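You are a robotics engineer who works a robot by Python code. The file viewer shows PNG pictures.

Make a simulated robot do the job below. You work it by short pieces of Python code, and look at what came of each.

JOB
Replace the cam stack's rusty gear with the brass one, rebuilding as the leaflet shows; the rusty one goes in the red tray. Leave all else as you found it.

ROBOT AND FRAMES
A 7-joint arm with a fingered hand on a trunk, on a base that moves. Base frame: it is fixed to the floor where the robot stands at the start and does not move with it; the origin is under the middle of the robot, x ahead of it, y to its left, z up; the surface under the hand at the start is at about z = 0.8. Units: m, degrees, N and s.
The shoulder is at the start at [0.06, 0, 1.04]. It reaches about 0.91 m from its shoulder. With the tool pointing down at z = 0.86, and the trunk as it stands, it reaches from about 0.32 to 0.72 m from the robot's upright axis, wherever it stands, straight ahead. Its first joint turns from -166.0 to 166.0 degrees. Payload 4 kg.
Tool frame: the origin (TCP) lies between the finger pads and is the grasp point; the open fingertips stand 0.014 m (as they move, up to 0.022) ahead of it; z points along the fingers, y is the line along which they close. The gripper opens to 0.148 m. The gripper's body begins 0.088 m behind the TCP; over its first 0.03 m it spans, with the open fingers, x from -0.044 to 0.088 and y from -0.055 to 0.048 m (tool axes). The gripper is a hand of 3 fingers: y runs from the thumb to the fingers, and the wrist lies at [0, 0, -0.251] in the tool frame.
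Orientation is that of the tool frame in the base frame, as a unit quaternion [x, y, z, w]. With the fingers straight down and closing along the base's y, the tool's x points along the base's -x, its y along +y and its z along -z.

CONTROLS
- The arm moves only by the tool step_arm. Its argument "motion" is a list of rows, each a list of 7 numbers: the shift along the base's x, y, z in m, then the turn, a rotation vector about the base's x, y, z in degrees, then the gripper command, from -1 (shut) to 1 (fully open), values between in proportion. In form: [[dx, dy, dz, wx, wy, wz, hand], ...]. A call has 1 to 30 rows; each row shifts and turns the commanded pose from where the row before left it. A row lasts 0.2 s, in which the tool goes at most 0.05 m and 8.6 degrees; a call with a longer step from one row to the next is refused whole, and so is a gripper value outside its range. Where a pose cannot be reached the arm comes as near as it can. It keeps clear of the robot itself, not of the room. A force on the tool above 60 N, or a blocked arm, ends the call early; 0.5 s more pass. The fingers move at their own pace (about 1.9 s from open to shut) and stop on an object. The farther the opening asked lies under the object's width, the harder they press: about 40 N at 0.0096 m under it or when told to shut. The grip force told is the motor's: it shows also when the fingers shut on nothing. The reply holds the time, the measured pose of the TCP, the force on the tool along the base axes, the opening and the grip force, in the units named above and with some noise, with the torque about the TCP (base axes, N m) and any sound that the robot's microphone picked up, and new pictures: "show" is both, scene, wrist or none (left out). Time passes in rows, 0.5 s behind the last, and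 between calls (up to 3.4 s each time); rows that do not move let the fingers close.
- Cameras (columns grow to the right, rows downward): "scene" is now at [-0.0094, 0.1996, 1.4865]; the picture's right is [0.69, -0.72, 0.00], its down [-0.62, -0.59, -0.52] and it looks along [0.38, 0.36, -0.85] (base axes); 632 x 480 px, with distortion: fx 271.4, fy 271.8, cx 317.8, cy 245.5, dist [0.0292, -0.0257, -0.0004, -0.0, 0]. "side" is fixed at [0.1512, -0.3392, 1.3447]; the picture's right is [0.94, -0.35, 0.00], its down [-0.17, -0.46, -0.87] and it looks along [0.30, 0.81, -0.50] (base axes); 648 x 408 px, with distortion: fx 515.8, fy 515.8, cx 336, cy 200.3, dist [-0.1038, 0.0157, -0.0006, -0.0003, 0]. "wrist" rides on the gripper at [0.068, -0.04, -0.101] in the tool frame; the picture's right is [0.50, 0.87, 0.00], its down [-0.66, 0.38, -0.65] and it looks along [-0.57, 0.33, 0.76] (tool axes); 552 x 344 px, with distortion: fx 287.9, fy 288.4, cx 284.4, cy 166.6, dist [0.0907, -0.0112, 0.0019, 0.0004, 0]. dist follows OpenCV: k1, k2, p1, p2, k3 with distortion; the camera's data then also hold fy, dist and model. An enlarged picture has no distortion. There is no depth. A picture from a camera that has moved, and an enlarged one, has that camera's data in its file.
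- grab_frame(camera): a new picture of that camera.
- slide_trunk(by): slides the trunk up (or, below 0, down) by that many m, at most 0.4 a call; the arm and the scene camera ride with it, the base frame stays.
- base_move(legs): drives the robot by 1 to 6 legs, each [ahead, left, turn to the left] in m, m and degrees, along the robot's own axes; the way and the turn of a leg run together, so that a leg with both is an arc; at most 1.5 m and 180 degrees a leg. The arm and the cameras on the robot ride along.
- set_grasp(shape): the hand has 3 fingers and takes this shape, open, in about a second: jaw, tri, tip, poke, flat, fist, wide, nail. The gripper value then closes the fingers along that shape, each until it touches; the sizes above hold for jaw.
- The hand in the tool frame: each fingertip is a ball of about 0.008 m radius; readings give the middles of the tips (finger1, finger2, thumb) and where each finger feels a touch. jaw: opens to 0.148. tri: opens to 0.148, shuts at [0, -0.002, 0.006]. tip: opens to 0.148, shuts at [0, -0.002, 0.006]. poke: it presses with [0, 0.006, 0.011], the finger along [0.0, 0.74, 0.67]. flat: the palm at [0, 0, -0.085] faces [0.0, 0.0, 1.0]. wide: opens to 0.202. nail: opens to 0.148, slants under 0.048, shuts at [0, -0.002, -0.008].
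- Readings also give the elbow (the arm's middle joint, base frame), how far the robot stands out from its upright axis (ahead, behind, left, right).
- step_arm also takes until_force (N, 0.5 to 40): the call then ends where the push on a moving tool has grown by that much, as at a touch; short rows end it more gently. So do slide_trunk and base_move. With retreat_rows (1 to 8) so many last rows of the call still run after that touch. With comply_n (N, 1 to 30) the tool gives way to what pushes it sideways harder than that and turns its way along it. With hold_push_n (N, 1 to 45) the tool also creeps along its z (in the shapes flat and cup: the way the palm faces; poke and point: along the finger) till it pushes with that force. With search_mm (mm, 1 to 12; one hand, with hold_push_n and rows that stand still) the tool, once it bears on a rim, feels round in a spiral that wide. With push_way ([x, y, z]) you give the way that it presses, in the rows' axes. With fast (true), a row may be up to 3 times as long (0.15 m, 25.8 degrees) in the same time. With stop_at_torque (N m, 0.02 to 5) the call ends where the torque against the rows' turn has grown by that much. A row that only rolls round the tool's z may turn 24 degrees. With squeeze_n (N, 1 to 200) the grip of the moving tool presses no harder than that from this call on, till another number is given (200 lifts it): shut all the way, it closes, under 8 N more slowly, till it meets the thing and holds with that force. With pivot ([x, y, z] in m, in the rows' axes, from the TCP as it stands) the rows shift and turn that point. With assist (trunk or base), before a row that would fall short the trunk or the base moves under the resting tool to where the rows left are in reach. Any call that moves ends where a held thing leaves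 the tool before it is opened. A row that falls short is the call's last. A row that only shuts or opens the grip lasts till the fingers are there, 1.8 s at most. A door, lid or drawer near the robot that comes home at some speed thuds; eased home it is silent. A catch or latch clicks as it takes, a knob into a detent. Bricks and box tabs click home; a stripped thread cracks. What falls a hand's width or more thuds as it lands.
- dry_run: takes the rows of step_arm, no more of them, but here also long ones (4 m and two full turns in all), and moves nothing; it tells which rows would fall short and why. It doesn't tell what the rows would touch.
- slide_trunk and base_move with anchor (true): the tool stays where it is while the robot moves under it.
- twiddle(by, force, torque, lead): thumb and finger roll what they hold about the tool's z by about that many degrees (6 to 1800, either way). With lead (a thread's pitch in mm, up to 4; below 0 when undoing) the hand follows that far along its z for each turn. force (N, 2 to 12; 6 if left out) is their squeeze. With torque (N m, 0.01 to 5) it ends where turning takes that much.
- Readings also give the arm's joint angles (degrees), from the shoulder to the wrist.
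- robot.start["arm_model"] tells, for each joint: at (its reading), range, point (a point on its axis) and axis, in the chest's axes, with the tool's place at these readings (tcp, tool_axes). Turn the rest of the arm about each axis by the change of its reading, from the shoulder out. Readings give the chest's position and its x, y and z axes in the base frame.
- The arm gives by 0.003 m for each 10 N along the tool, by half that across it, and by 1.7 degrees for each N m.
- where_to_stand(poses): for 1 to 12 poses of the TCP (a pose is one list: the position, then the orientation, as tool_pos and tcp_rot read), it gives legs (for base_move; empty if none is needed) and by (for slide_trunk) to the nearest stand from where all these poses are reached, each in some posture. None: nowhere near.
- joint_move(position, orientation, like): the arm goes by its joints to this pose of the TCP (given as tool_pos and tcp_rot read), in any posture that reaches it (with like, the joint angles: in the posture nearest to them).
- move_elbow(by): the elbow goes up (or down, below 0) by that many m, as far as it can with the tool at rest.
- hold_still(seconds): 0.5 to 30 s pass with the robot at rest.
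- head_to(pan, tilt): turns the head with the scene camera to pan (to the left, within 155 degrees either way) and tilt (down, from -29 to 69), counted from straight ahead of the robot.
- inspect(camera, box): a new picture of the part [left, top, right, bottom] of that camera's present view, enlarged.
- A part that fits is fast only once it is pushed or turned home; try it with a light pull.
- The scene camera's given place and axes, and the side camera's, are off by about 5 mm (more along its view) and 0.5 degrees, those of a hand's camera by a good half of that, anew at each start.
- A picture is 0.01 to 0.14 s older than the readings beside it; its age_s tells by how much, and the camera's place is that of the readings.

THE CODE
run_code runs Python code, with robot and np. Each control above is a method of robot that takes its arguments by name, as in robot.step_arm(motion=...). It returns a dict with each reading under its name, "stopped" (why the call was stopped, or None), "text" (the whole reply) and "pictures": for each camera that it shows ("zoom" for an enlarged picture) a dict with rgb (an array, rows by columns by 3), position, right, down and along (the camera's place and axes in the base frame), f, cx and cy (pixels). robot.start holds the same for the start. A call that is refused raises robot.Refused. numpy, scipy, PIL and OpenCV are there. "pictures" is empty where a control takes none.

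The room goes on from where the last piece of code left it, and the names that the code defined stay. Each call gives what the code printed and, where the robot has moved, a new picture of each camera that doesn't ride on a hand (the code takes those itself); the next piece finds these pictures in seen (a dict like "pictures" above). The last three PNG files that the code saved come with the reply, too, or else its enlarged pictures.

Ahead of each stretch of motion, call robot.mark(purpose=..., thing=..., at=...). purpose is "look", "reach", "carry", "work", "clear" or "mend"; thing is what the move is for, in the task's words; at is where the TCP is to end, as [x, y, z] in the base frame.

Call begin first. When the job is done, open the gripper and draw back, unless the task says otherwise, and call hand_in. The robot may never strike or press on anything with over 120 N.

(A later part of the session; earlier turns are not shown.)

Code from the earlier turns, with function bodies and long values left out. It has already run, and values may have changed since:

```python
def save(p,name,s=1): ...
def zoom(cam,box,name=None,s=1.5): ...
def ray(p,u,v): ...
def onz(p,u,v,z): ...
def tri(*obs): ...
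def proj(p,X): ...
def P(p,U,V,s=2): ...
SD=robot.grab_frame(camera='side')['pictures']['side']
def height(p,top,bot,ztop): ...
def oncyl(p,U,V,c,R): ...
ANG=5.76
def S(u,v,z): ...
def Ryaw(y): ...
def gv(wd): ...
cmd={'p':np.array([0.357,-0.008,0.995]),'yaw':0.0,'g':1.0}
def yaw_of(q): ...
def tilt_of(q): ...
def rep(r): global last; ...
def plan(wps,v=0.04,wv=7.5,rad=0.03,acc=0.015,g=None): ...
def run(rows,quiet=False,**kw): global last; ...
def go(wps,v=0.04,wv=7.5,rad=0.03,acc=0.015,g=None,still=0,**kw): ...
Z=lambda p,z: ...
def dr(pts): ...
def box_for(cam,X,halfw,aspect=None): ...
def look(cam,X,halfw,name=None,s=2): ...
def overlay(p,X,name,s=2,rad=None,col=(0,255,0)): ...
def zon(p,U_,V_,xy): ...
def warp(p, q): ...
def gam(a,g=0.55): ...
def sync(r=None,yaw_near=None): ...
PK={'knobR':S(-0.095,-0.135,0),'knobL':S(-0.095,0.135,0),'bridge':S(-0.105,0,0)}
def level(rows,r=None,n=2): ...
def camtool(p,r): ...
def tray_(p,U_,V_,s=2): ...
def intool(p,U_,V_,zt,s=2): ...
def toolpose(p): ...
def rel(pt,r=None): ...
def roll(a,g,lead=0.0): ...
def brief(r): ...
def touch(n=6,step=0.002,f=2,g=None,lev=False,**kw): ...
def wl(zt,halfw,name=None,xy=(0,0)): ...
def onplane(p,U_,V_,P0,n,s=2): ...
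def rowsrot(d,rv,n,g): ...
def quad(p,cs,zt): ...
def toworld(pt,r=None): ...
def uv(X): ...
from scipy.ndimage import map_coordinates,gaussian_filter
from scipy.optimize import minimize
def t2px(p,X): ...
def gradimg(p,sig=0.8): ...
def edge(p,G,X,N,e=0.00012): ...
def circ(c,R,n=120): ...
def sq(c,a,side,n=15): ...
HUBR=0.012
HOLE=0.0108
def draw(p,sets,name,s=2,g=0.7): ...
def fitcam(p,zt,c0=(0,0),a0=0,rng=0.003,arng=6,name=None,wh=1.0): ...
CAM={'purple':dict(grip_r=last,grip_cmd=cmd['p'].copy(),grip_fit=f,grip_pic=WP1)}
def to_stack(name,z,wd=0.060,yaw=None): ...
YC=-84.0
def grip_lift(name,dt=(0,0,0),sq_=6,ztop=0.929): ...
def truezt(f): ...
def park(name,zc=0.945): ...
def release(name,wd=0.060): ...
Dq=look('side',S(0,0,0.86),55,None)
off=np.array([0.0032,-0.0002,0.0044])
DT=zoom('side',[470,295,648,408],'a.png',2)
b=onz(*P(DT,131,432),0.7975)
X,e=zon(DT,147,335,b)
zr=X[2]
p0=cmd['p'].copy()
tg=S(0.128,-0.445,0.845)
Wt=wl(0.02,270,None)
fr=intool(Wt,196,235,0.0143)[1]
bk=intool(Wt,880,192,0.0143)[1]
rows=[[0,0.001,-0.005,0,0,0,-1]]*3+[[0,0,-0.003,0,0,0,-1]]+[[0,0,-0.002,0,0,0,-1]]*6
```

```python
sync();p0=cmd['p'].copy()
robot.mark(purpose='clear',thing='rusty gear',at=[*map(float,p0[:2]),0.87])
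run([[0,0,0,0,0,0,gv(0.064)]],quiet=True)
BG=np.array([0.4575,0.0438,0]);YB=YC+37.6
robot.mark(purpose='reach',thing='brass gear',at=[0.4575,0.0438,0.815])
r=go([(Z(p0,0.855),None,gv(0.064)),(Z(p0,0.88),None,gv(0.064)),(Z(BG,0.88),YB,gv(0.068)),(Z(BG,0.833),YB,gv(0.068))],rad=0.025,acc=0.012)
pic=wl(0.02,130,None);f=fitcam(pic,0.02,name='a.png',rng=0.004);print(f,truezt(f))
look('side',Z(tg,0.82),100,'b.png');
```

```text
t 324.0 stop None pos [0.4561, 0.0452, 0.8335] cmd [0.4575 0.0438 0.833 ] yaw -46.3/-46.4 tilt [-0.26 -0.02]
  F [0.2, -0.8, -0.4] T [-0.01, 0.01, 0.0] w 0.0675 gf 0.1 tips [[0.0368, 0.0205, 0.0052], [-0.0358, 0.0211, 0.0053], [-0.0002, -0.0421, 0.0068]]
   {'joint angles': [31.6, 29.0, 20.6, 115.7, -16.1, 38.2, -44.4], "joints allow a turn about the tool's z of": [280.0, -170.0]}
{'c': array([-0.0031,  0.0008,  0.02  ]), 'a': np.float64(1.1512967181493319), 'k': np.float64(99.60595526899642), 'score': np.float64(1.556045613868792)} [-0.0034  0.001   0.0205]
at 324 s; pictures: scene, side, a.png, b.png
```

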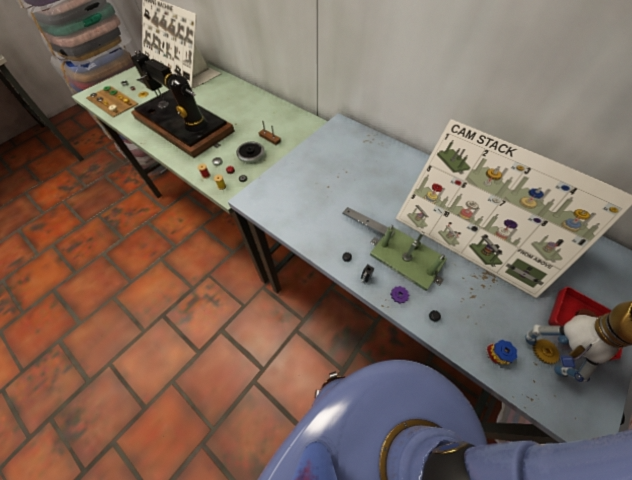

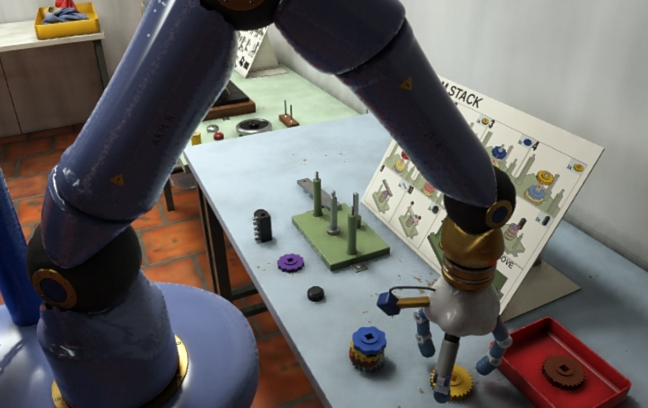

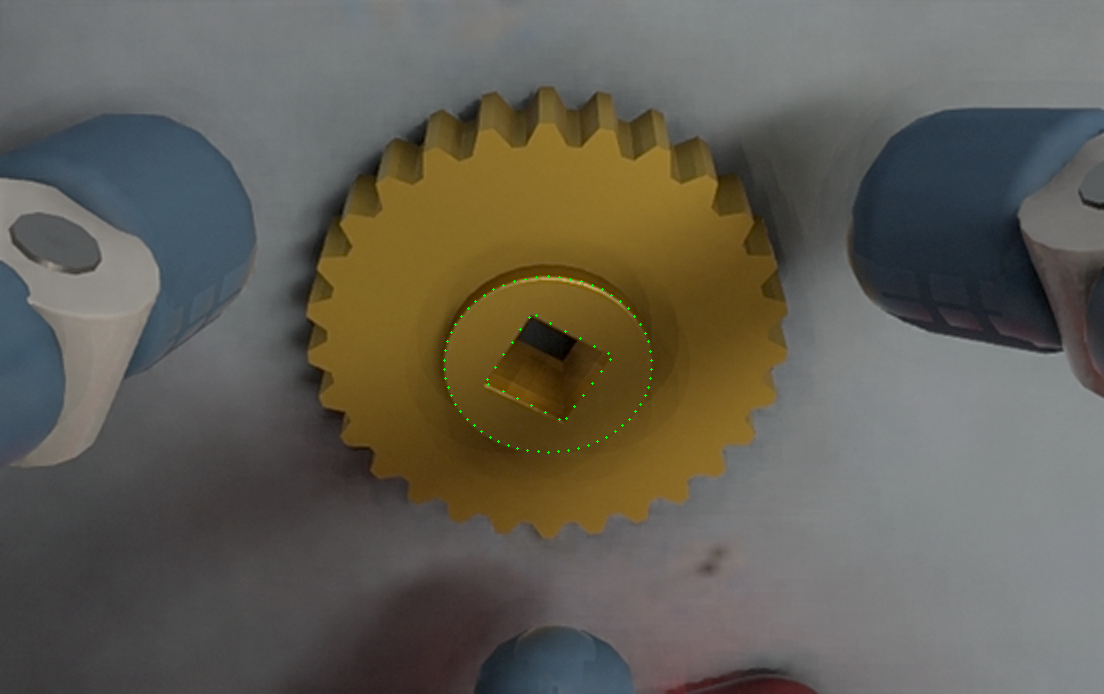

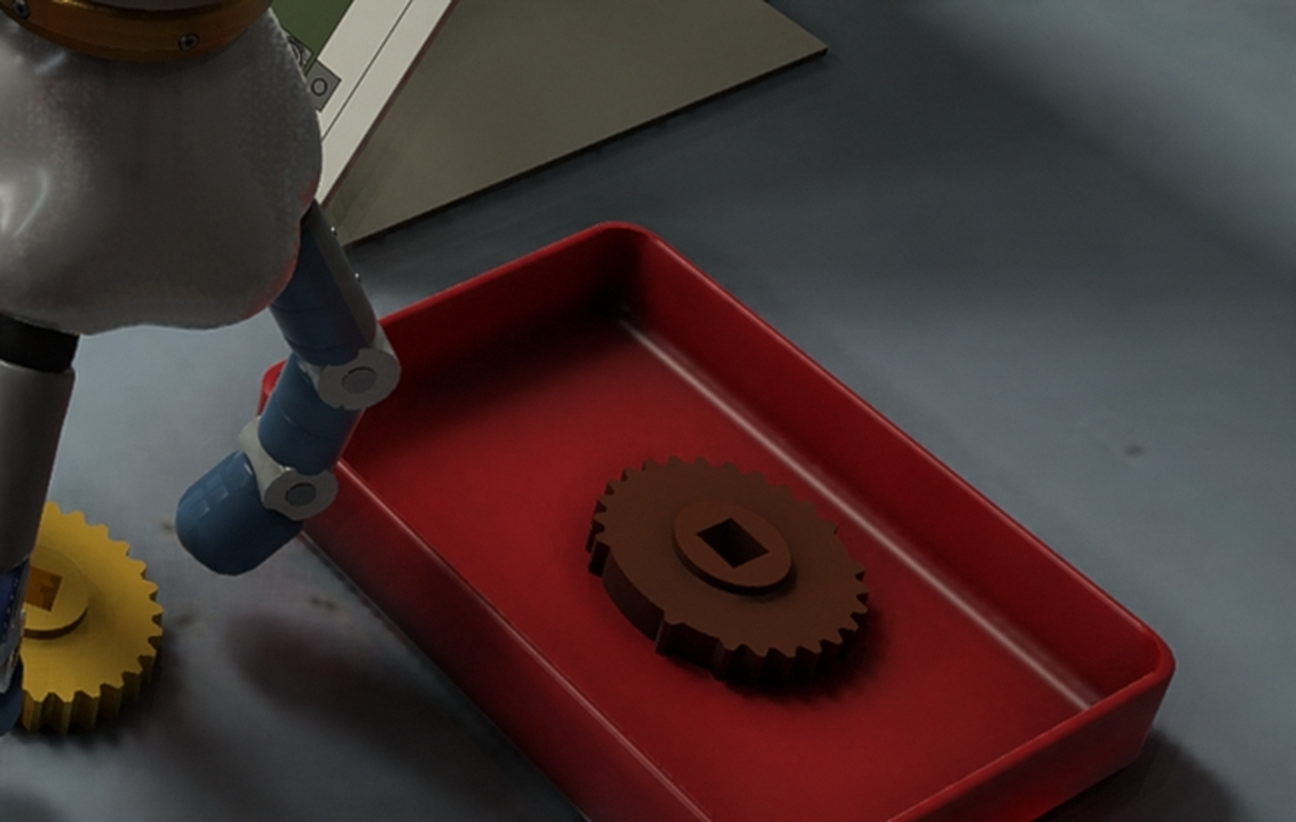

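```python
c=truezt(f);d=rel([c[0],c[1],0]);g_=gv(0.065)
rows=[[*map(float,d*0.6+[0,0,-0.005]),0,0,0,g_],[*map(float,d*0.4+[0,0,-0.005]),0,0,0,g_]]+[[0,0,-0.003,0,0,0,g_]]*2+[[0,0,-0.002,0,0,0,g_]]*4
r=run(rows,until_force=3);sync()
r=run([[0,0,0,0,0,0,g_]]*3+[[0,0,0,0,0,0,-1]]*2,hold_push_n=6,squeeze_n=10);sync()
pic=wl(0.003,130,None);f=fitcam(pic,0.002,name='a.png');print(f,truezt(f))
```

```text
t 325.9 stop stopped in row 7: the force on the tool changed by as much as was asked; the commanded pose now lies on the row's line, as far along as the tool got pos [0.4608, 0.0427, 0.8156] cmd [0.4606 0.042  0.809 ] yaw -46.3/-46.4 tilt [0. 0.]
  F [0.1, 0.6, 1.2] T [-0.02, -0.03, -0.04] w 0.0653 gf 0.0 tips [[0.0349, 0.0196, 0.0061], [-0.034, 0.0194, 0.0059], [-0.0001, -0.041, 0.0063]]
   {'touch': [None, [-0.0332, 0.022, 0.0152], None], 'joint angles': [30.8, 31.6, 19.3, 115.1, -17.3, 36.0, -43.5], "joints allow a turn about the tool's z of": [280.0, -170.0], 'stopped in row 7': "the force on the tool changed by as much as was asked; the commanded pose now lies on the row's line, as far along as the tool got"}
t 328.0 stop None pos [0.4602, 0.0439, 0.8142] cmd [0.4608 0.0427 0.8156] yaw -46.3/-46.3 tilt [-0.06  0.15]
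  F [1.0, 0.9, 4.5] T [0.12, -0.01, 0.04] w 0.051 gf 9.9 tips [[0.0293, 0.0169, 0.0064], [-0.0262, 0.0158, 0.0047], [0.0003, -0.0319, 0.006]]
   {'mean force': [0.32, 0.27, 5.38], 'touch': [[0.0275, 0.0146, 0.009], [-0.0229, 0.0138, 0.0069], [0.0008, -0.027, 0.005]], 'joint angles': [31.0, 31.8, 19.5, 115.0, -17.2, 36.0, -43.7], "joints allow a turn about the tool's z of": [280.0, -170.0]}
{'c': array([0.0018, 0.0007, 0.002 ]), 'a': np.float64(0.7639310756735564), 'k': np.float64(99.59960991240813), 'score': np.float64(1.6823114529172671)} [0.0016 0.0008 0.0024]
at 328 s; pictures: scene, side, a.png
```

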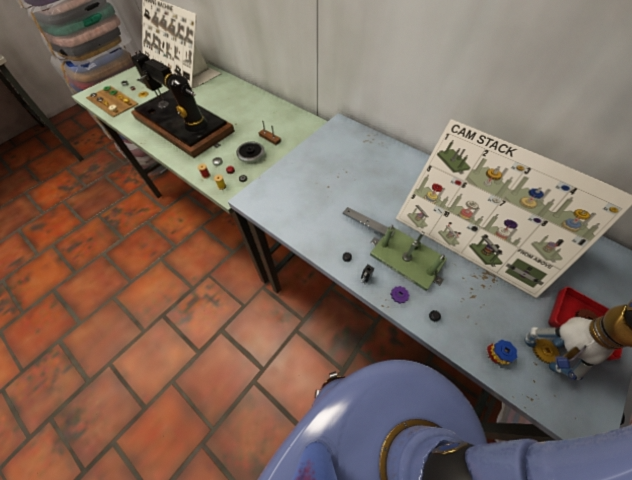

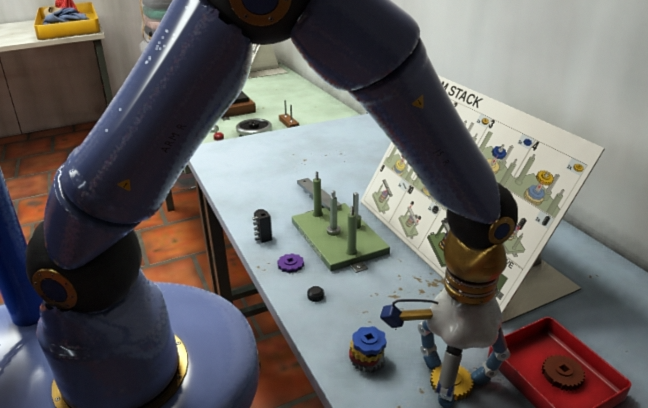

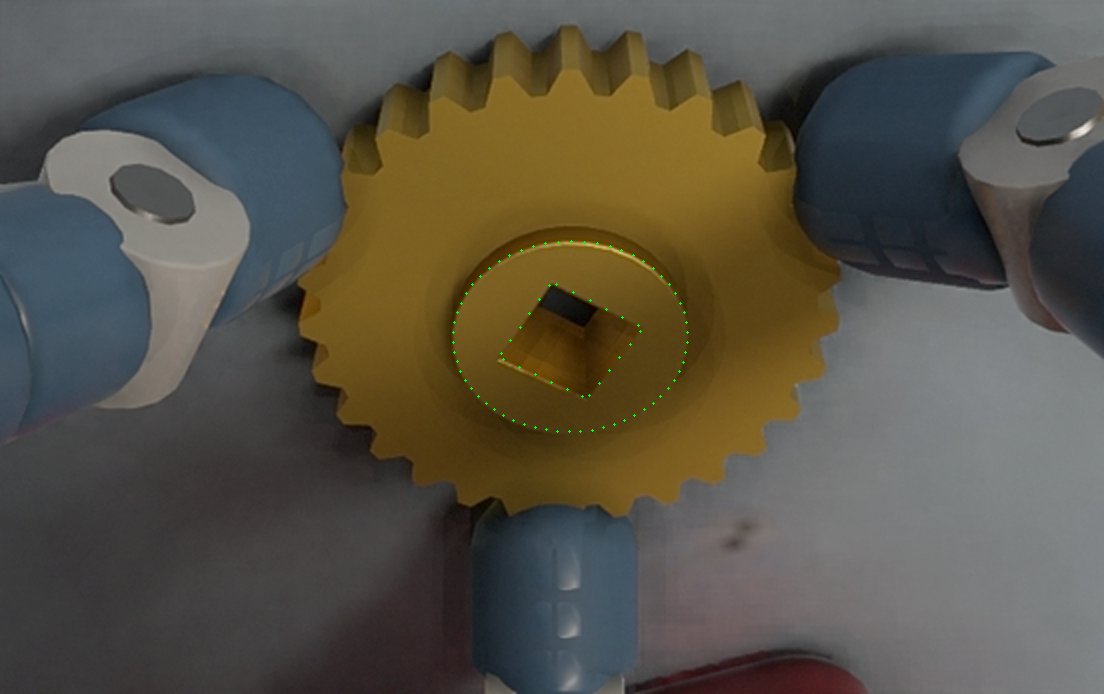

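```python
robot.mark(purpose='carry',thing='brass gear',at=[*map(float,S(0,0,0.838))])
r=run([[0,0,0.003,0,0,0,-1],[0,0,0.005,0,0,0,-1],[0,0,0.007,0,0,0,-1]])
pic=wl(0.003,130,None);f=fitcam(pic,0.002,name='a.png');print(f,truezt(f))
CAM['brass']=dict(up_fit=f,up_pic=pic)
```

```text
t 329.2 stop None pos [0.4612, 0.0424, 0.8303] cmd [0.4602 0.0439 0.8292] yaw -46.3/-46.3 tilt [-0.26 -0.02]
  F [-0.4, -0.3, -2.0] T [-0.02, -0.02, -0.02] w 0.0508 gf 10.7 tips [[0.0293, 0.0169, 0.0064], [-0.0266, 0.0154, 0.0053], [0.0003, -0.0319, 0.006]]
   {'touch': [[0.026, 0.0144, 0.0056], [-0.0221, 0.0131, 0.0051], [0.0009, -0.0271, 0.0057]], 'joint angles': [31.5, 29.9, 20.1, 114.9, -16.4, 38.0, -44.4], "joints allow a turn about the tool's z of": [280.0, -170.0]}
{'c': array([0.0019, 0.0004, 0.002 ]), 'a': np.float64(0.2784333220862141), 'k': np.float64(100.06092218454565), 'score': np.float64(1.7415067097241606)} [0.002  0.0004 0.0019]
at 329 s; pictures: scene, side, a.png
```

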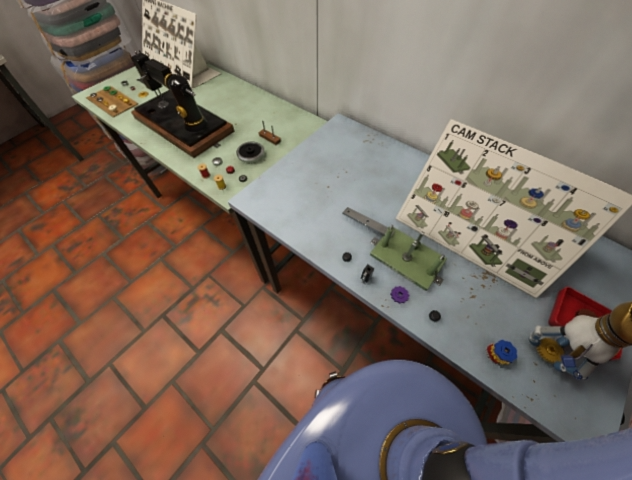

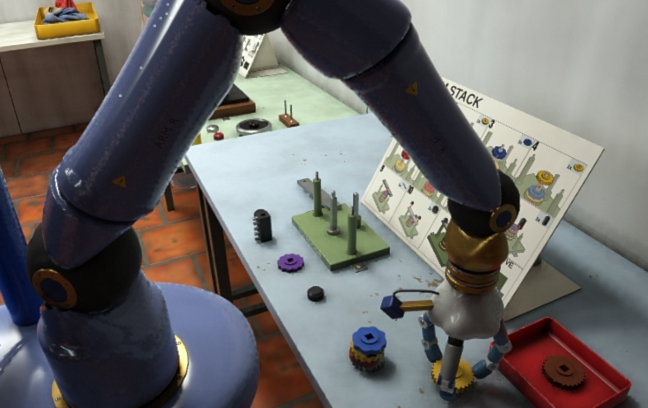

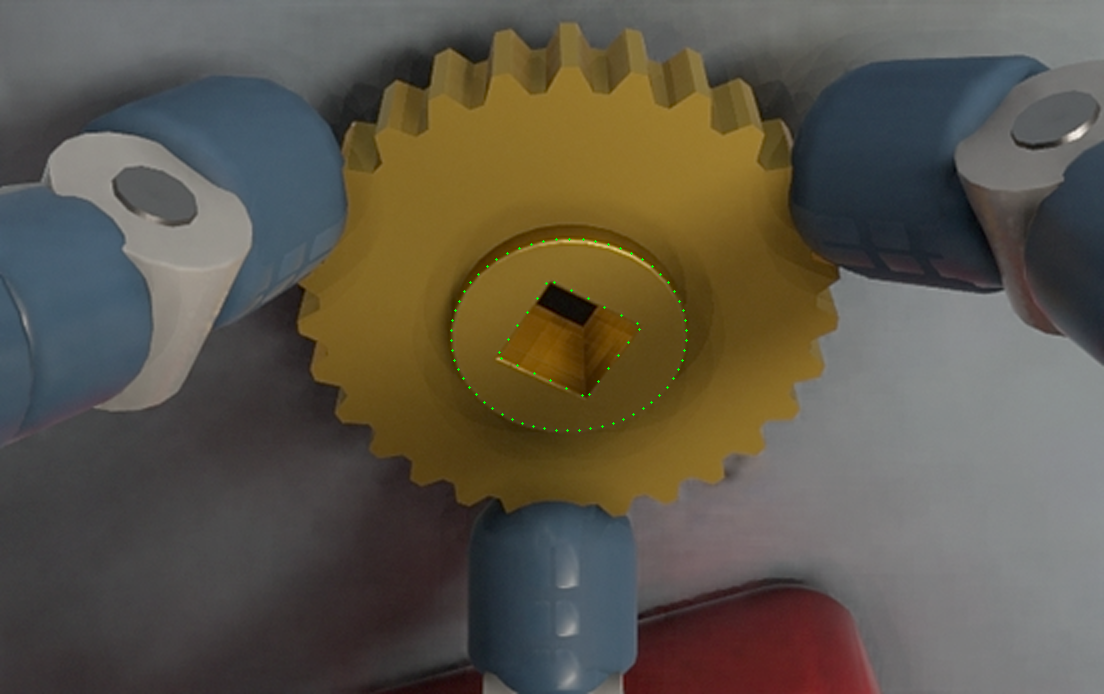

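```python
O=np.array([0.4355,0.4246,0]);PINS=np.array([0.4322,0.4255,0]);ZOFF=0.0045
def fit_side(p,X0,rng=0.003):
    """hub circle + hole of a level part in a fixed camera's zoom; X0 = guess (camera's frame)"""
    G=gradimg(p)
    def ed(X,N,e):
        a=proj(p,X+N*e);b=proj(p,X-N*e)
        return np.sqrt(sum((map_coordinates(g,[a[:,1],a[:,0]],order=1,mode='nearest')-map_coordinates(g,[b[:,1],b[:,0]],order=1,mode='nearest'))**2 for g in G))
    def sc(q,e=0.00025):
        c=[X0[0]+q[0]/1e3,X0[1]+q[1]/1e3,X0[2]];X,N=circ(c,HUBR);X2,N2=sq(c,q[2],HOLE)
        return -(np.mean(np.minimum(ed(X,N,e),1.2))+np.mean(np.minimum(ed(X2,N2,e),1.2)))
    gs=np.arange(-rng*1e3,rng*1e3+.1,0.4)
    best=sorted((sc([x,y,ANG],0.0004),x,y) for x in gs for y in gs)[:3]
    o=min([minimize(sc,[b[1],b[2],ANG],method='Nelder-Mead',options=dict(initial_simplex=np.array([b[1],b[2],ANG])+np.vstack([np.zeros(3),np.diag([.2,.2,2])]))) for b in best],key=lambda r:r.fun)
    return np.array([X0[0]+o.x[0]/1e3,X0[1]+o.x[1]/1e3,X0[2]]),o.x[2],-o.fun
sd=(PINS-SD['position'])*[1,1,0];sd/=np.linalg.norm(sd);sr_=np.array([sd[1],-sd[0],0])
def above_shaft(name,thick=0.011,gap=0.004,zc=0.95,via=None):
    sync();p0=cmd['p'].copy();f=CAM[name]['up_fit'];c=truezt(f)
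    yaw=YC-f['a']*(-1)*0   # hole is square to the hand within a degree
    tg=Z(O-Ryaw(yaw).apply([c[0],c[1],0]),0.9034+gap+thick+c[2])
    wp=[(Z(p0,zc-0.03),None)]+([(Z(via,zc),yaw)] if via is not None else [(Z(p0*0.7+0.3*tg,zc),None)])+[(Z(tg,zc),yaw),(tg,yaw)]
    r=go(wp,g=-1,rad=0.04,acc=0.01,v=0.036)
    return check_align(name)
def check_align(name):
    pic=wl(0.003,130,None);f=fitcam(pic,0.002,name='a.png');c=truezt(f);X=toworld(c)
    D=look('side',Z(PINS,0.905),45,'b.png')
    Xs,a,s_=fit_side(D,Z(PINS,X[2]-ZOFF))
    print('fit',f,c);print('hole - shaft by readings',(X-O)[:2],' by side camera: lateral %.4f depth %.4f ang %.1f score %.2f'%((Xs-PINS)@sr_,(Xs-PINS)@sd,a-ANG,s_),' readings: lateral %.4f depth %.4f'%((X-O)@sr_,(X-O)@sd))
    return dict(lat=(Xs-PINS)@sr_,dep=(Xs-PINS)@sd,rl=(X-O)@sr_,rd=(X-O)@sd,c=c,f=f,pic=pic)
for k in ('purple','white','red','yellow','blue','rusty'):
    if 'side' in CAM[k]:
        X=toworld(truezt(CAM[k]['up_fit']),CAM[k]['up_r']);Xs,a,s_=fit_side(CAM[k]['side'],Z(PINS,X[2]-ZOFF))
        print(k,'side lat %.4f dep %.4f a %.1f s %.2f | read lat %.4f dep %.4f'%((Xs-PINS)@sr_,(Xs-PINS)@sd,a-ANG,s_,(X-O)@sr_,(X-O)@sd))
al=above_shaft('brass',thick=0.013)
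```

```text
white side lat -0.0009 dep 0.0016 a 2.9 s 1.88 | read lat -0.0016 dep 0.0018
red side lat 0.0008 dep 0.0026 a -0.7 s 1.90 | read lat 0.0010 dep -0.0003
yellow side lat 0.0007 dep 0.0028 a 0.7 s 1.86 | read lat 0.0007 dep 0.0031
blue side lat 0.0021 dep 0.0016 a 0.7 s 1.88 | read lat 0.0009 dep 0.0003
rusty side lat -0.0012 dep 0.0016 a 2.8 s 1.86 | read lat 0.0002 dep 0.0008
t 333.1 stop None pos [0.4338, 0.4219, 0.9201] cmd [0.4353 0.4226 0.9223] yaw -84.2/-84.0 tilt [-0.23 -0.25]
  F [0.2, -0.3, -2.5] T [0.03, 0.02, 0.0] w 0.0506 gf 10.1 tips [[0.0293, 0.0169, 0.0064], [-0.0266, 0.0154, 0.0053], [0.0003, -0.0319, 0.006]]
   {'touch': [[0.0261, 0.014, 0.0063], [-0.0225, 0.0124, 0.005], [0.001, -0.0277, 0.0059]], 'joint angles': [-14.4, 28.0, 28.4, 99.4, -15.6, 56.8, 42.9], "joints allow a turn about the tool's z of": [190.0, -250.0]}
fit {'c': array([0.0021, 0.0004, 0.002 ]), 'a': np.float64(-0.36713202351317753), 'k': np.float64(98.84730784425207), 'score': np.float64(1.9513279553418061)} [0.0014 0.0008 0.0032]
hole - shaft by readings [-0.001  -0.0012]  by side camera: lateral -0.0007 depth 0.0031 ang 0.1 score 1.86  readings: lateral -0.0005 depth -0.0015
at 333 s; pictures: scene, side, a.png, b.png
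```

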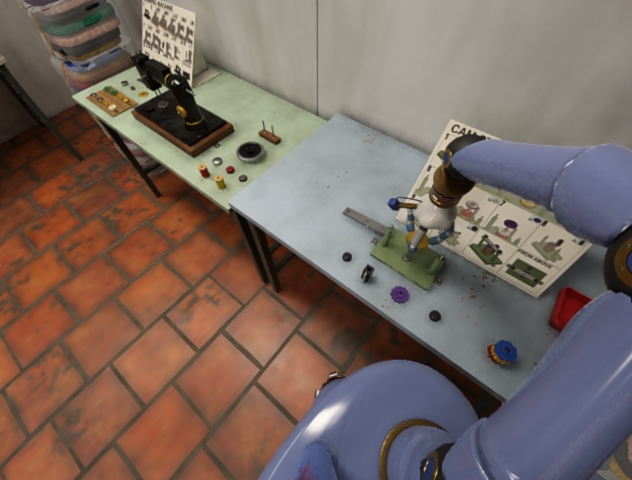

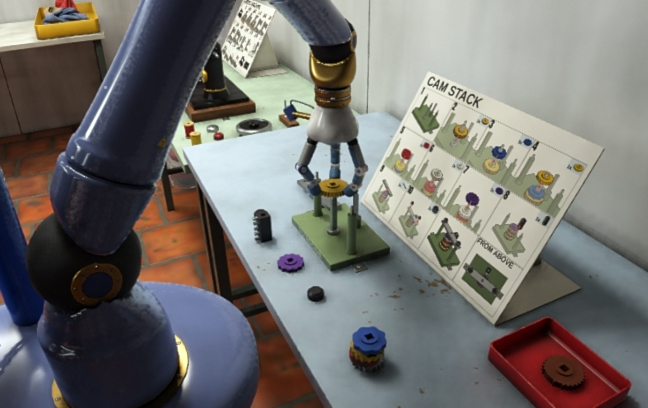

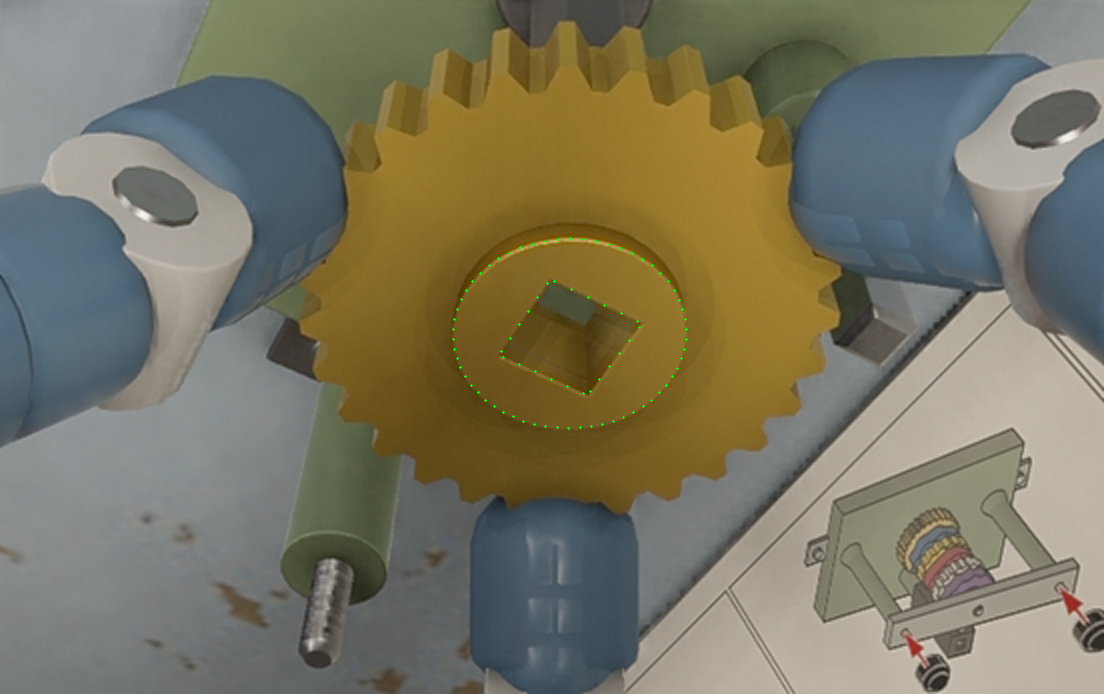

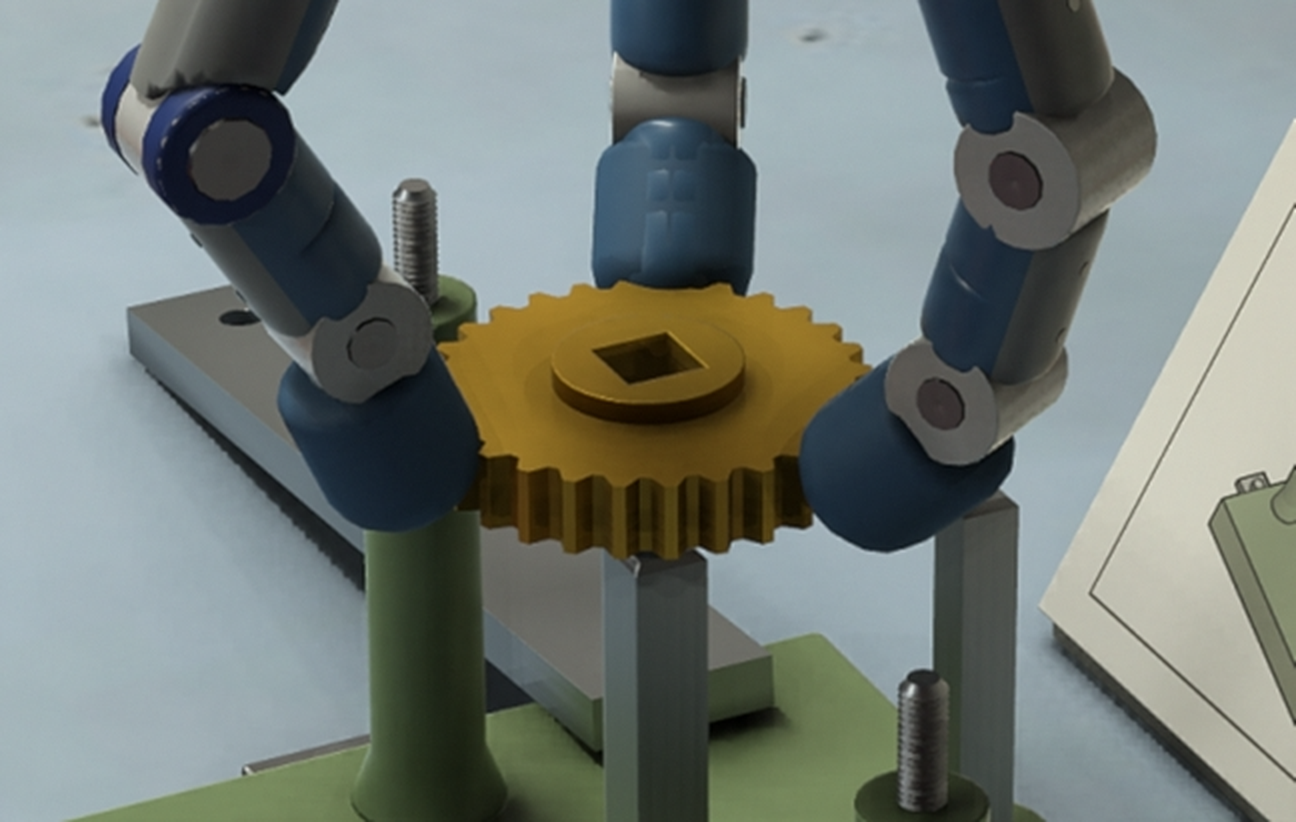

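```python
d=0.0006*sr_+0.0006*sd
rows=[[*map(float,d+[0,0,-0.002]),0,0,0,-1]]+[[0,0,-0.004,0,0,0,-1]]*7+[[0,0,0,0,0,0,-1]]*2
r=run(rows,until_force=6)
pic=wl(0.003,130,None);f=fitcam(pic,0.002,name='a.png');print(f,truezt(f));look('side',Z(PINS,0.89),45,'b.png');
```

```text
t 335.2 stop None pos [0.436, 0.4222, 0.8889] cmd [0.4361 0.423  0.8923] yaw -84.2/-84.0 tilt [-0.23 -0.25]
  F [-1.1, -1.0, -0.9] T [0.0, -0.01, -0.01] w 0.0506 gf 10.0 tips [[0.0293, 0.0169, 0.0064], [-0.0266, 0.0154, 0.0053], [0.0003, -0.0319, 0.006]]
   {'mean force': [-0.8, -0.85, -1.35], 'touch': [[0.0261, 0.0144, 0.0061], [-0.0229, 0.0137, 0.0054], [0.0005, -0.027, 0.0063]], 'joint angles': [-15.6, 31.0, 27.1, 100.8, -17.2, 52.7, 44.2], "joints allow a turn about the tool's z of": [190.0, -250.0]}
{'c': array([0.0021, 0.0003, 0.002 ]), 'a': np.float64(0.8928488031616424), 'k': np.float64(98.64636096090612), 'score': np.float64(1.500563559110836)} [0.0012 0.0008 0.0034]
at 335 s; pictures: scene, side, a.png, b.png
```

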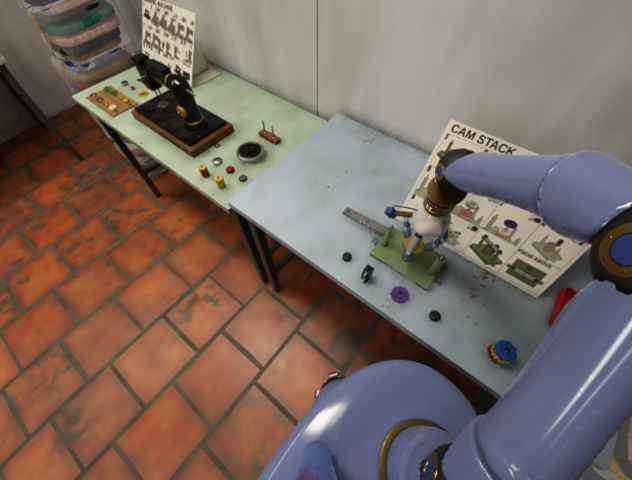

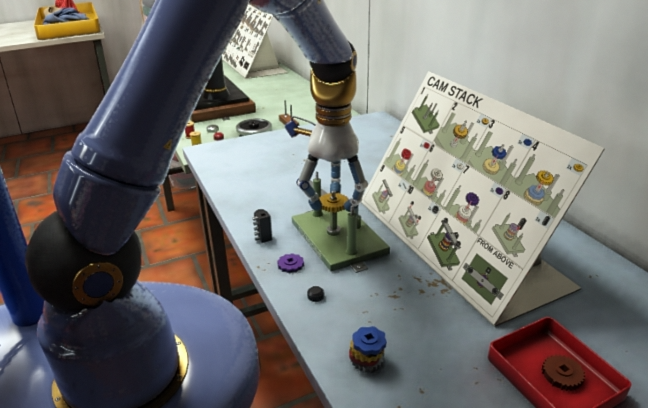

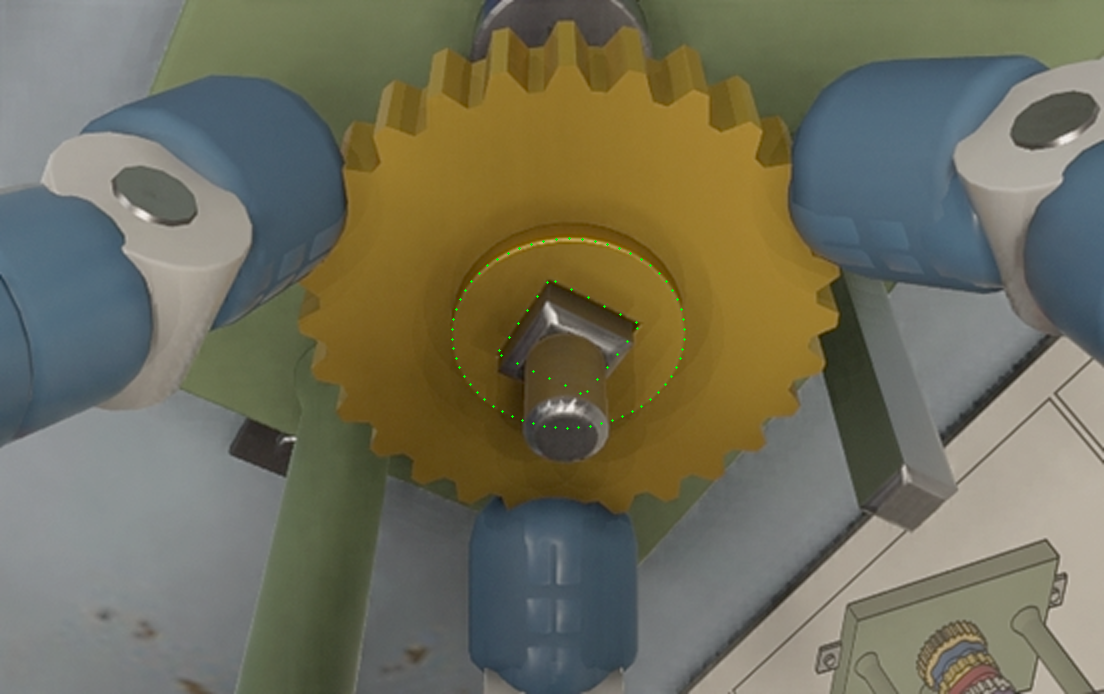

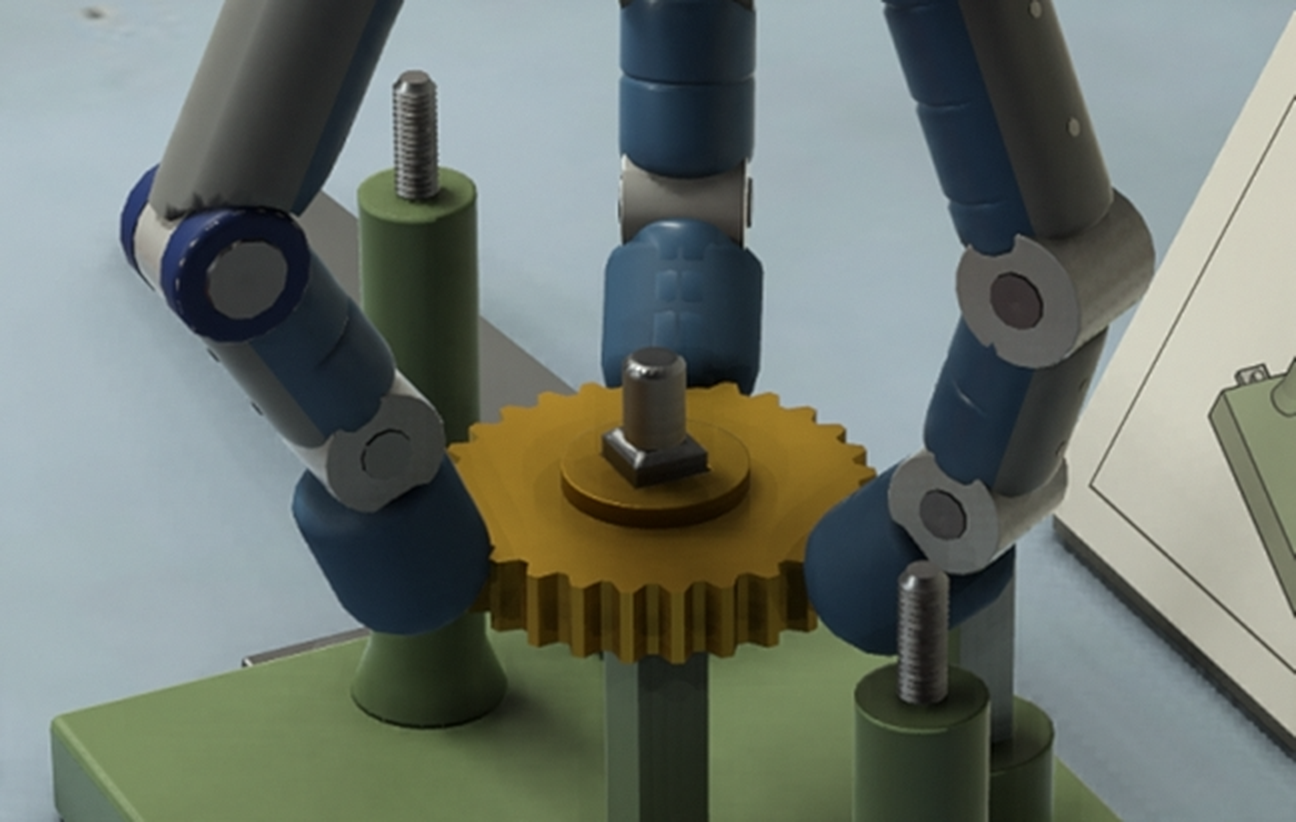

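```python
sync()
rows=[[-0.0003,-0.0003,-0.005,0,0,0,-1]]+[[0,0,-0.005,0,0,0,-1]]*8+[[0,0,-0.002,0,0,0,-1]]*6
r=run(rows,until_force=6)
pic=wl(0.003,130,None);f=fitcam(pic,0.002,name='a.png');print(f,truezt(f));Db=look('side',S(0,0,0.86),55,'b.png');
def hubz(D,zguess):
    Xs,a,s_=fit_side(D,Z(PINS,zguess),rng=0.004);o=np.array(D['position']);d=Xs-o;t=((PINS-o)[:2]@d[:2])/(d[:2]@d[:2]);return (o+t*d)[2],a-ANG,s_
print('brass hub',hubz(Db,0.832),'rusty hub was',hubz(Dq,0.832))
```

```text
t 338.7 stop stopped in row 15: the force on the tool changed by as much as was asked; the commanded pose now lies on the row's line, as far along as the tool got pos [0.4354, 0.4235, 0.8391] cmd [0.4357 0.4219 0.8319] yaw -84.2/-84.2 tilt [-0.23 -0.26]
  F [-0.6, 0.2, 0.8] T [0.02, 0.01, 0.01] w 0.0501 gf 9.7 tips [[0.0293, 0.0169, 0.0064], [-0.0266, 0.0162, 0.0056], [0.0003, -0.0319, 0.006]]
   {'touch': [[0.0257, 0.0141, 0.0067], [-0.0217, 0.0135, 0.0058], [0.001, -0.027, 0.0067]], 'joint angles': [-17.5, 35.9, 24.5, 102.9, -19.9, 45.7, 46.2], "joints allow a turn about the tool's z of": [190.0, -250.0], 'stopped in row 15': "the force on the tool changed by as much as was asked; the commanded pose now lies on the row's line, as far along as the tool got"}
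{'c': array([0.0024, 0.0002, 0.002 ]), 'a': np.float64(0.7796257984686363), 'k': np.float64(98.7336445003942), 'score': np.float64(1.3979751453419451)} [0.0016 0.0007 0.0033]
brass hub (np.float64(0.8327933974110633), np.float64(1.0326680833630002), np.float64(1.3562680592357994)) rusty hub was (np.float64(0.8325566542392651), np.float64(0.44061166991342837), np.float64(0.8654596720223191))
at 339 s; pictures: scene, side, a.png, b.png
```

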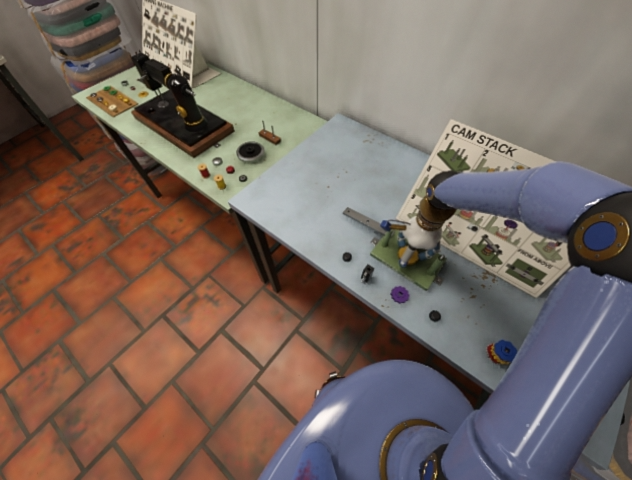

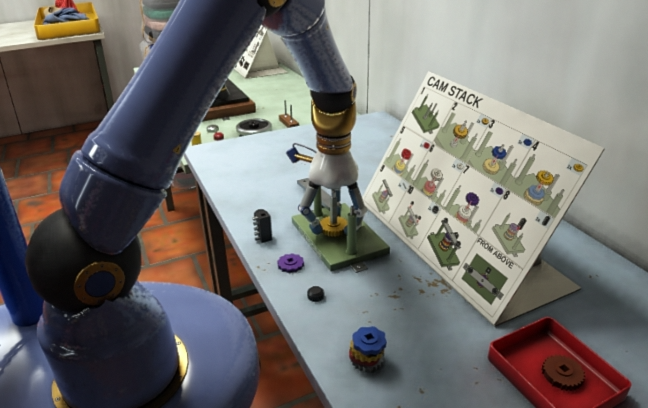

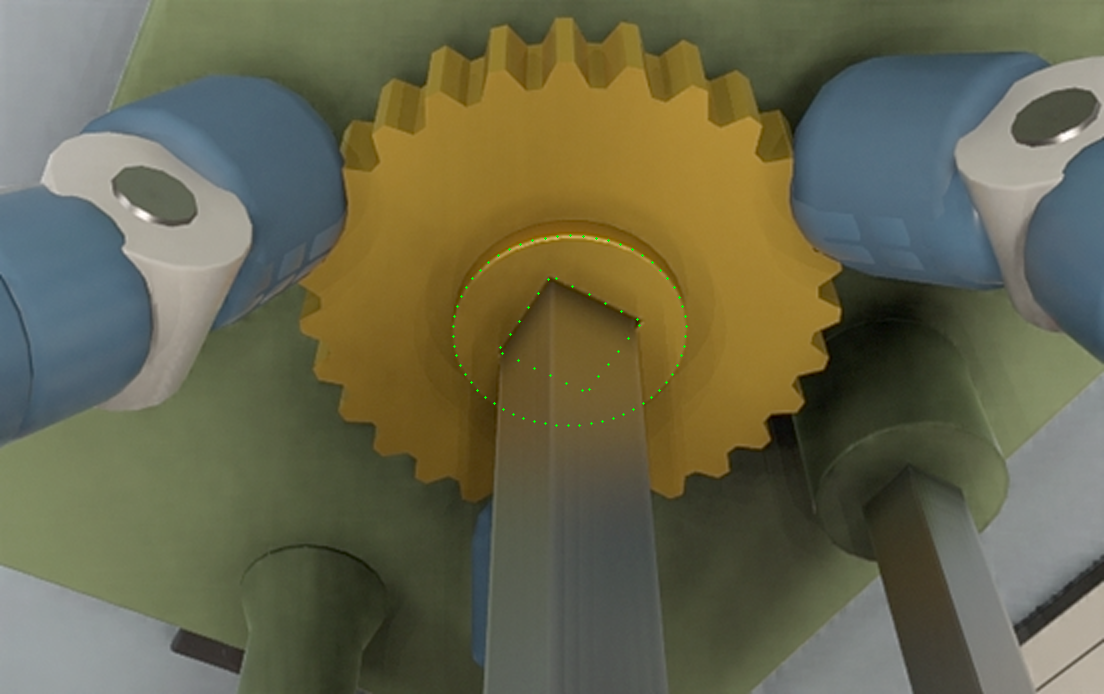

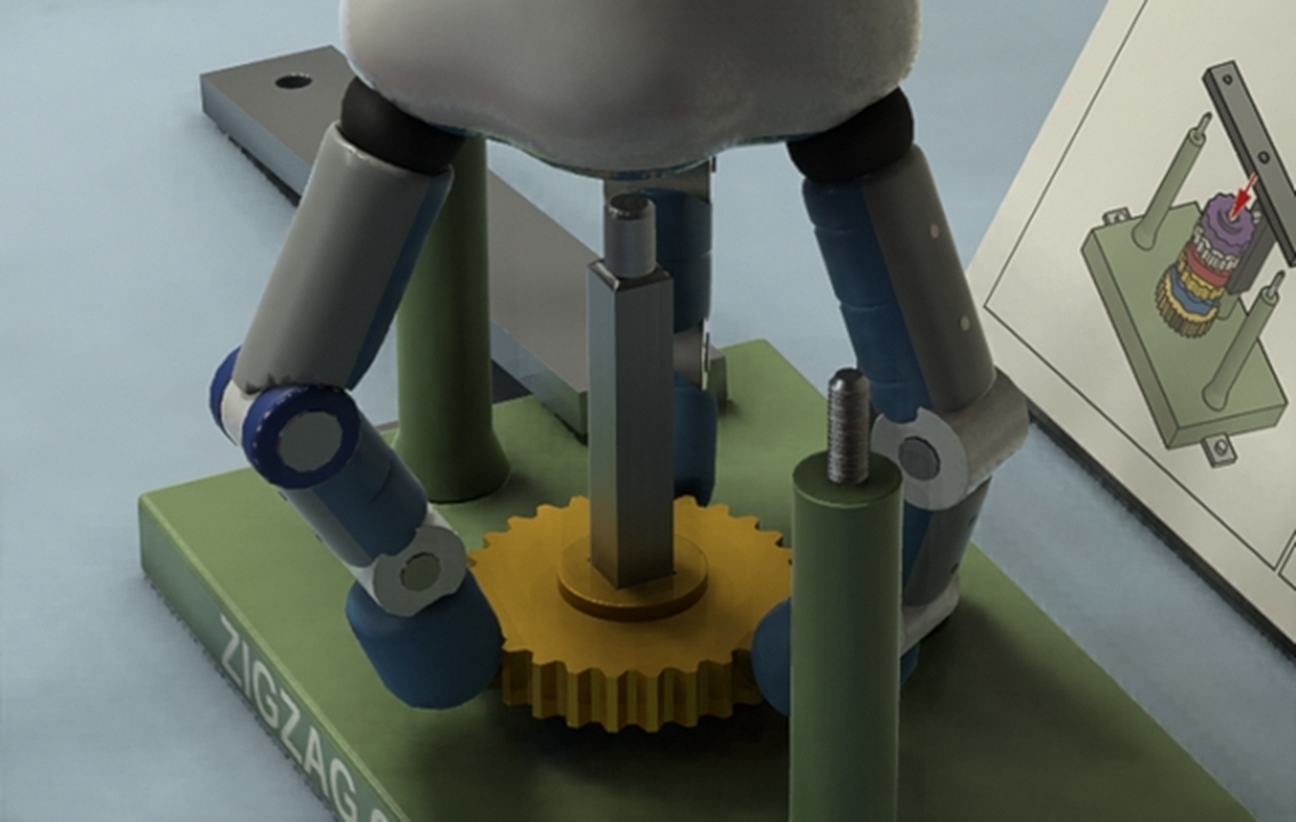

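```python
def leave(name,wd):
    sync();robot.mark(purpose='clear',thing=name,at=[*map(float,cmd['p'][:2]),0.95])
    run([[0,0,0,0,0,0,gv(wd)]],quiet=True)
def fetch(name,zt=0.001,wd=0.060,zextra=0.0):
    p0=cmd['p'].copy();X=CAM[name]['pos'];tg=X+np.array([0,0,zt+zextra])
    robot.mark(purpose='reach',thing=name+' cam',at=[*map(float,tg)])
    g0=cmd['g']
    r=go([(Z(p0,0.915),None,g0),(Z(p0,0.955),None,g0),(Z(tg,0.94),YC,gv(wd)),(tg,YC,gv(wd))],rad=0.035,acc=0.012)
    pic=wl(0.003,130,None);f=fitcam(pic,0.002+zextra,name='a.png',rng=0.004);print(f,truezt(f));return f
leave('brass gear',0.066)
print(CAM['blue']['pos'])
f=fetch('blue',0.0018)
Db=look('side',S(0,0,0.86),55,'b.png');print('brass hub',hubz(Db,0.832))
```

```text
[0.3741 0.1251 0.8432]
t 343.6 stop None pos [0.3755, 0.1246, 0.8447] cmd [0.3741 0.1251 0.845 ] yaw -84.2/-84.0 tilt [-0.23 -0.26]
  F [-0.3, 0.2, 1.2] T [0.02, -0.03, -0.01] w 0.0606 gf 0.0 tips [[0.033, 0.0186, 0.0062], [-0.0324, 0.0187, 0.006], [0.0003, -0.0378, 0.0062]]
   {'joint angles': [15.9, 15.0, 12.6, 134.9, -6.7, 30.8, -3.6], "joints allow a turn about the tool's z of": [240.0, -220.0]}
{'c': array([-0.0007,  0.0011,  0.002 ]), 'a': np.float64(0.9230130030977501), 'k': np.float64(100.56806969411025), 'score': np.float64(2.07974566790465)} [-0.0003  0.0008  0.0014]
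brass hub (np.float64(0.832604303434215), np.float64(2.8527053880532964), np.float64(1.3385738971218892))
at 344 s; pictures: scene, side, a.png, b.png
```

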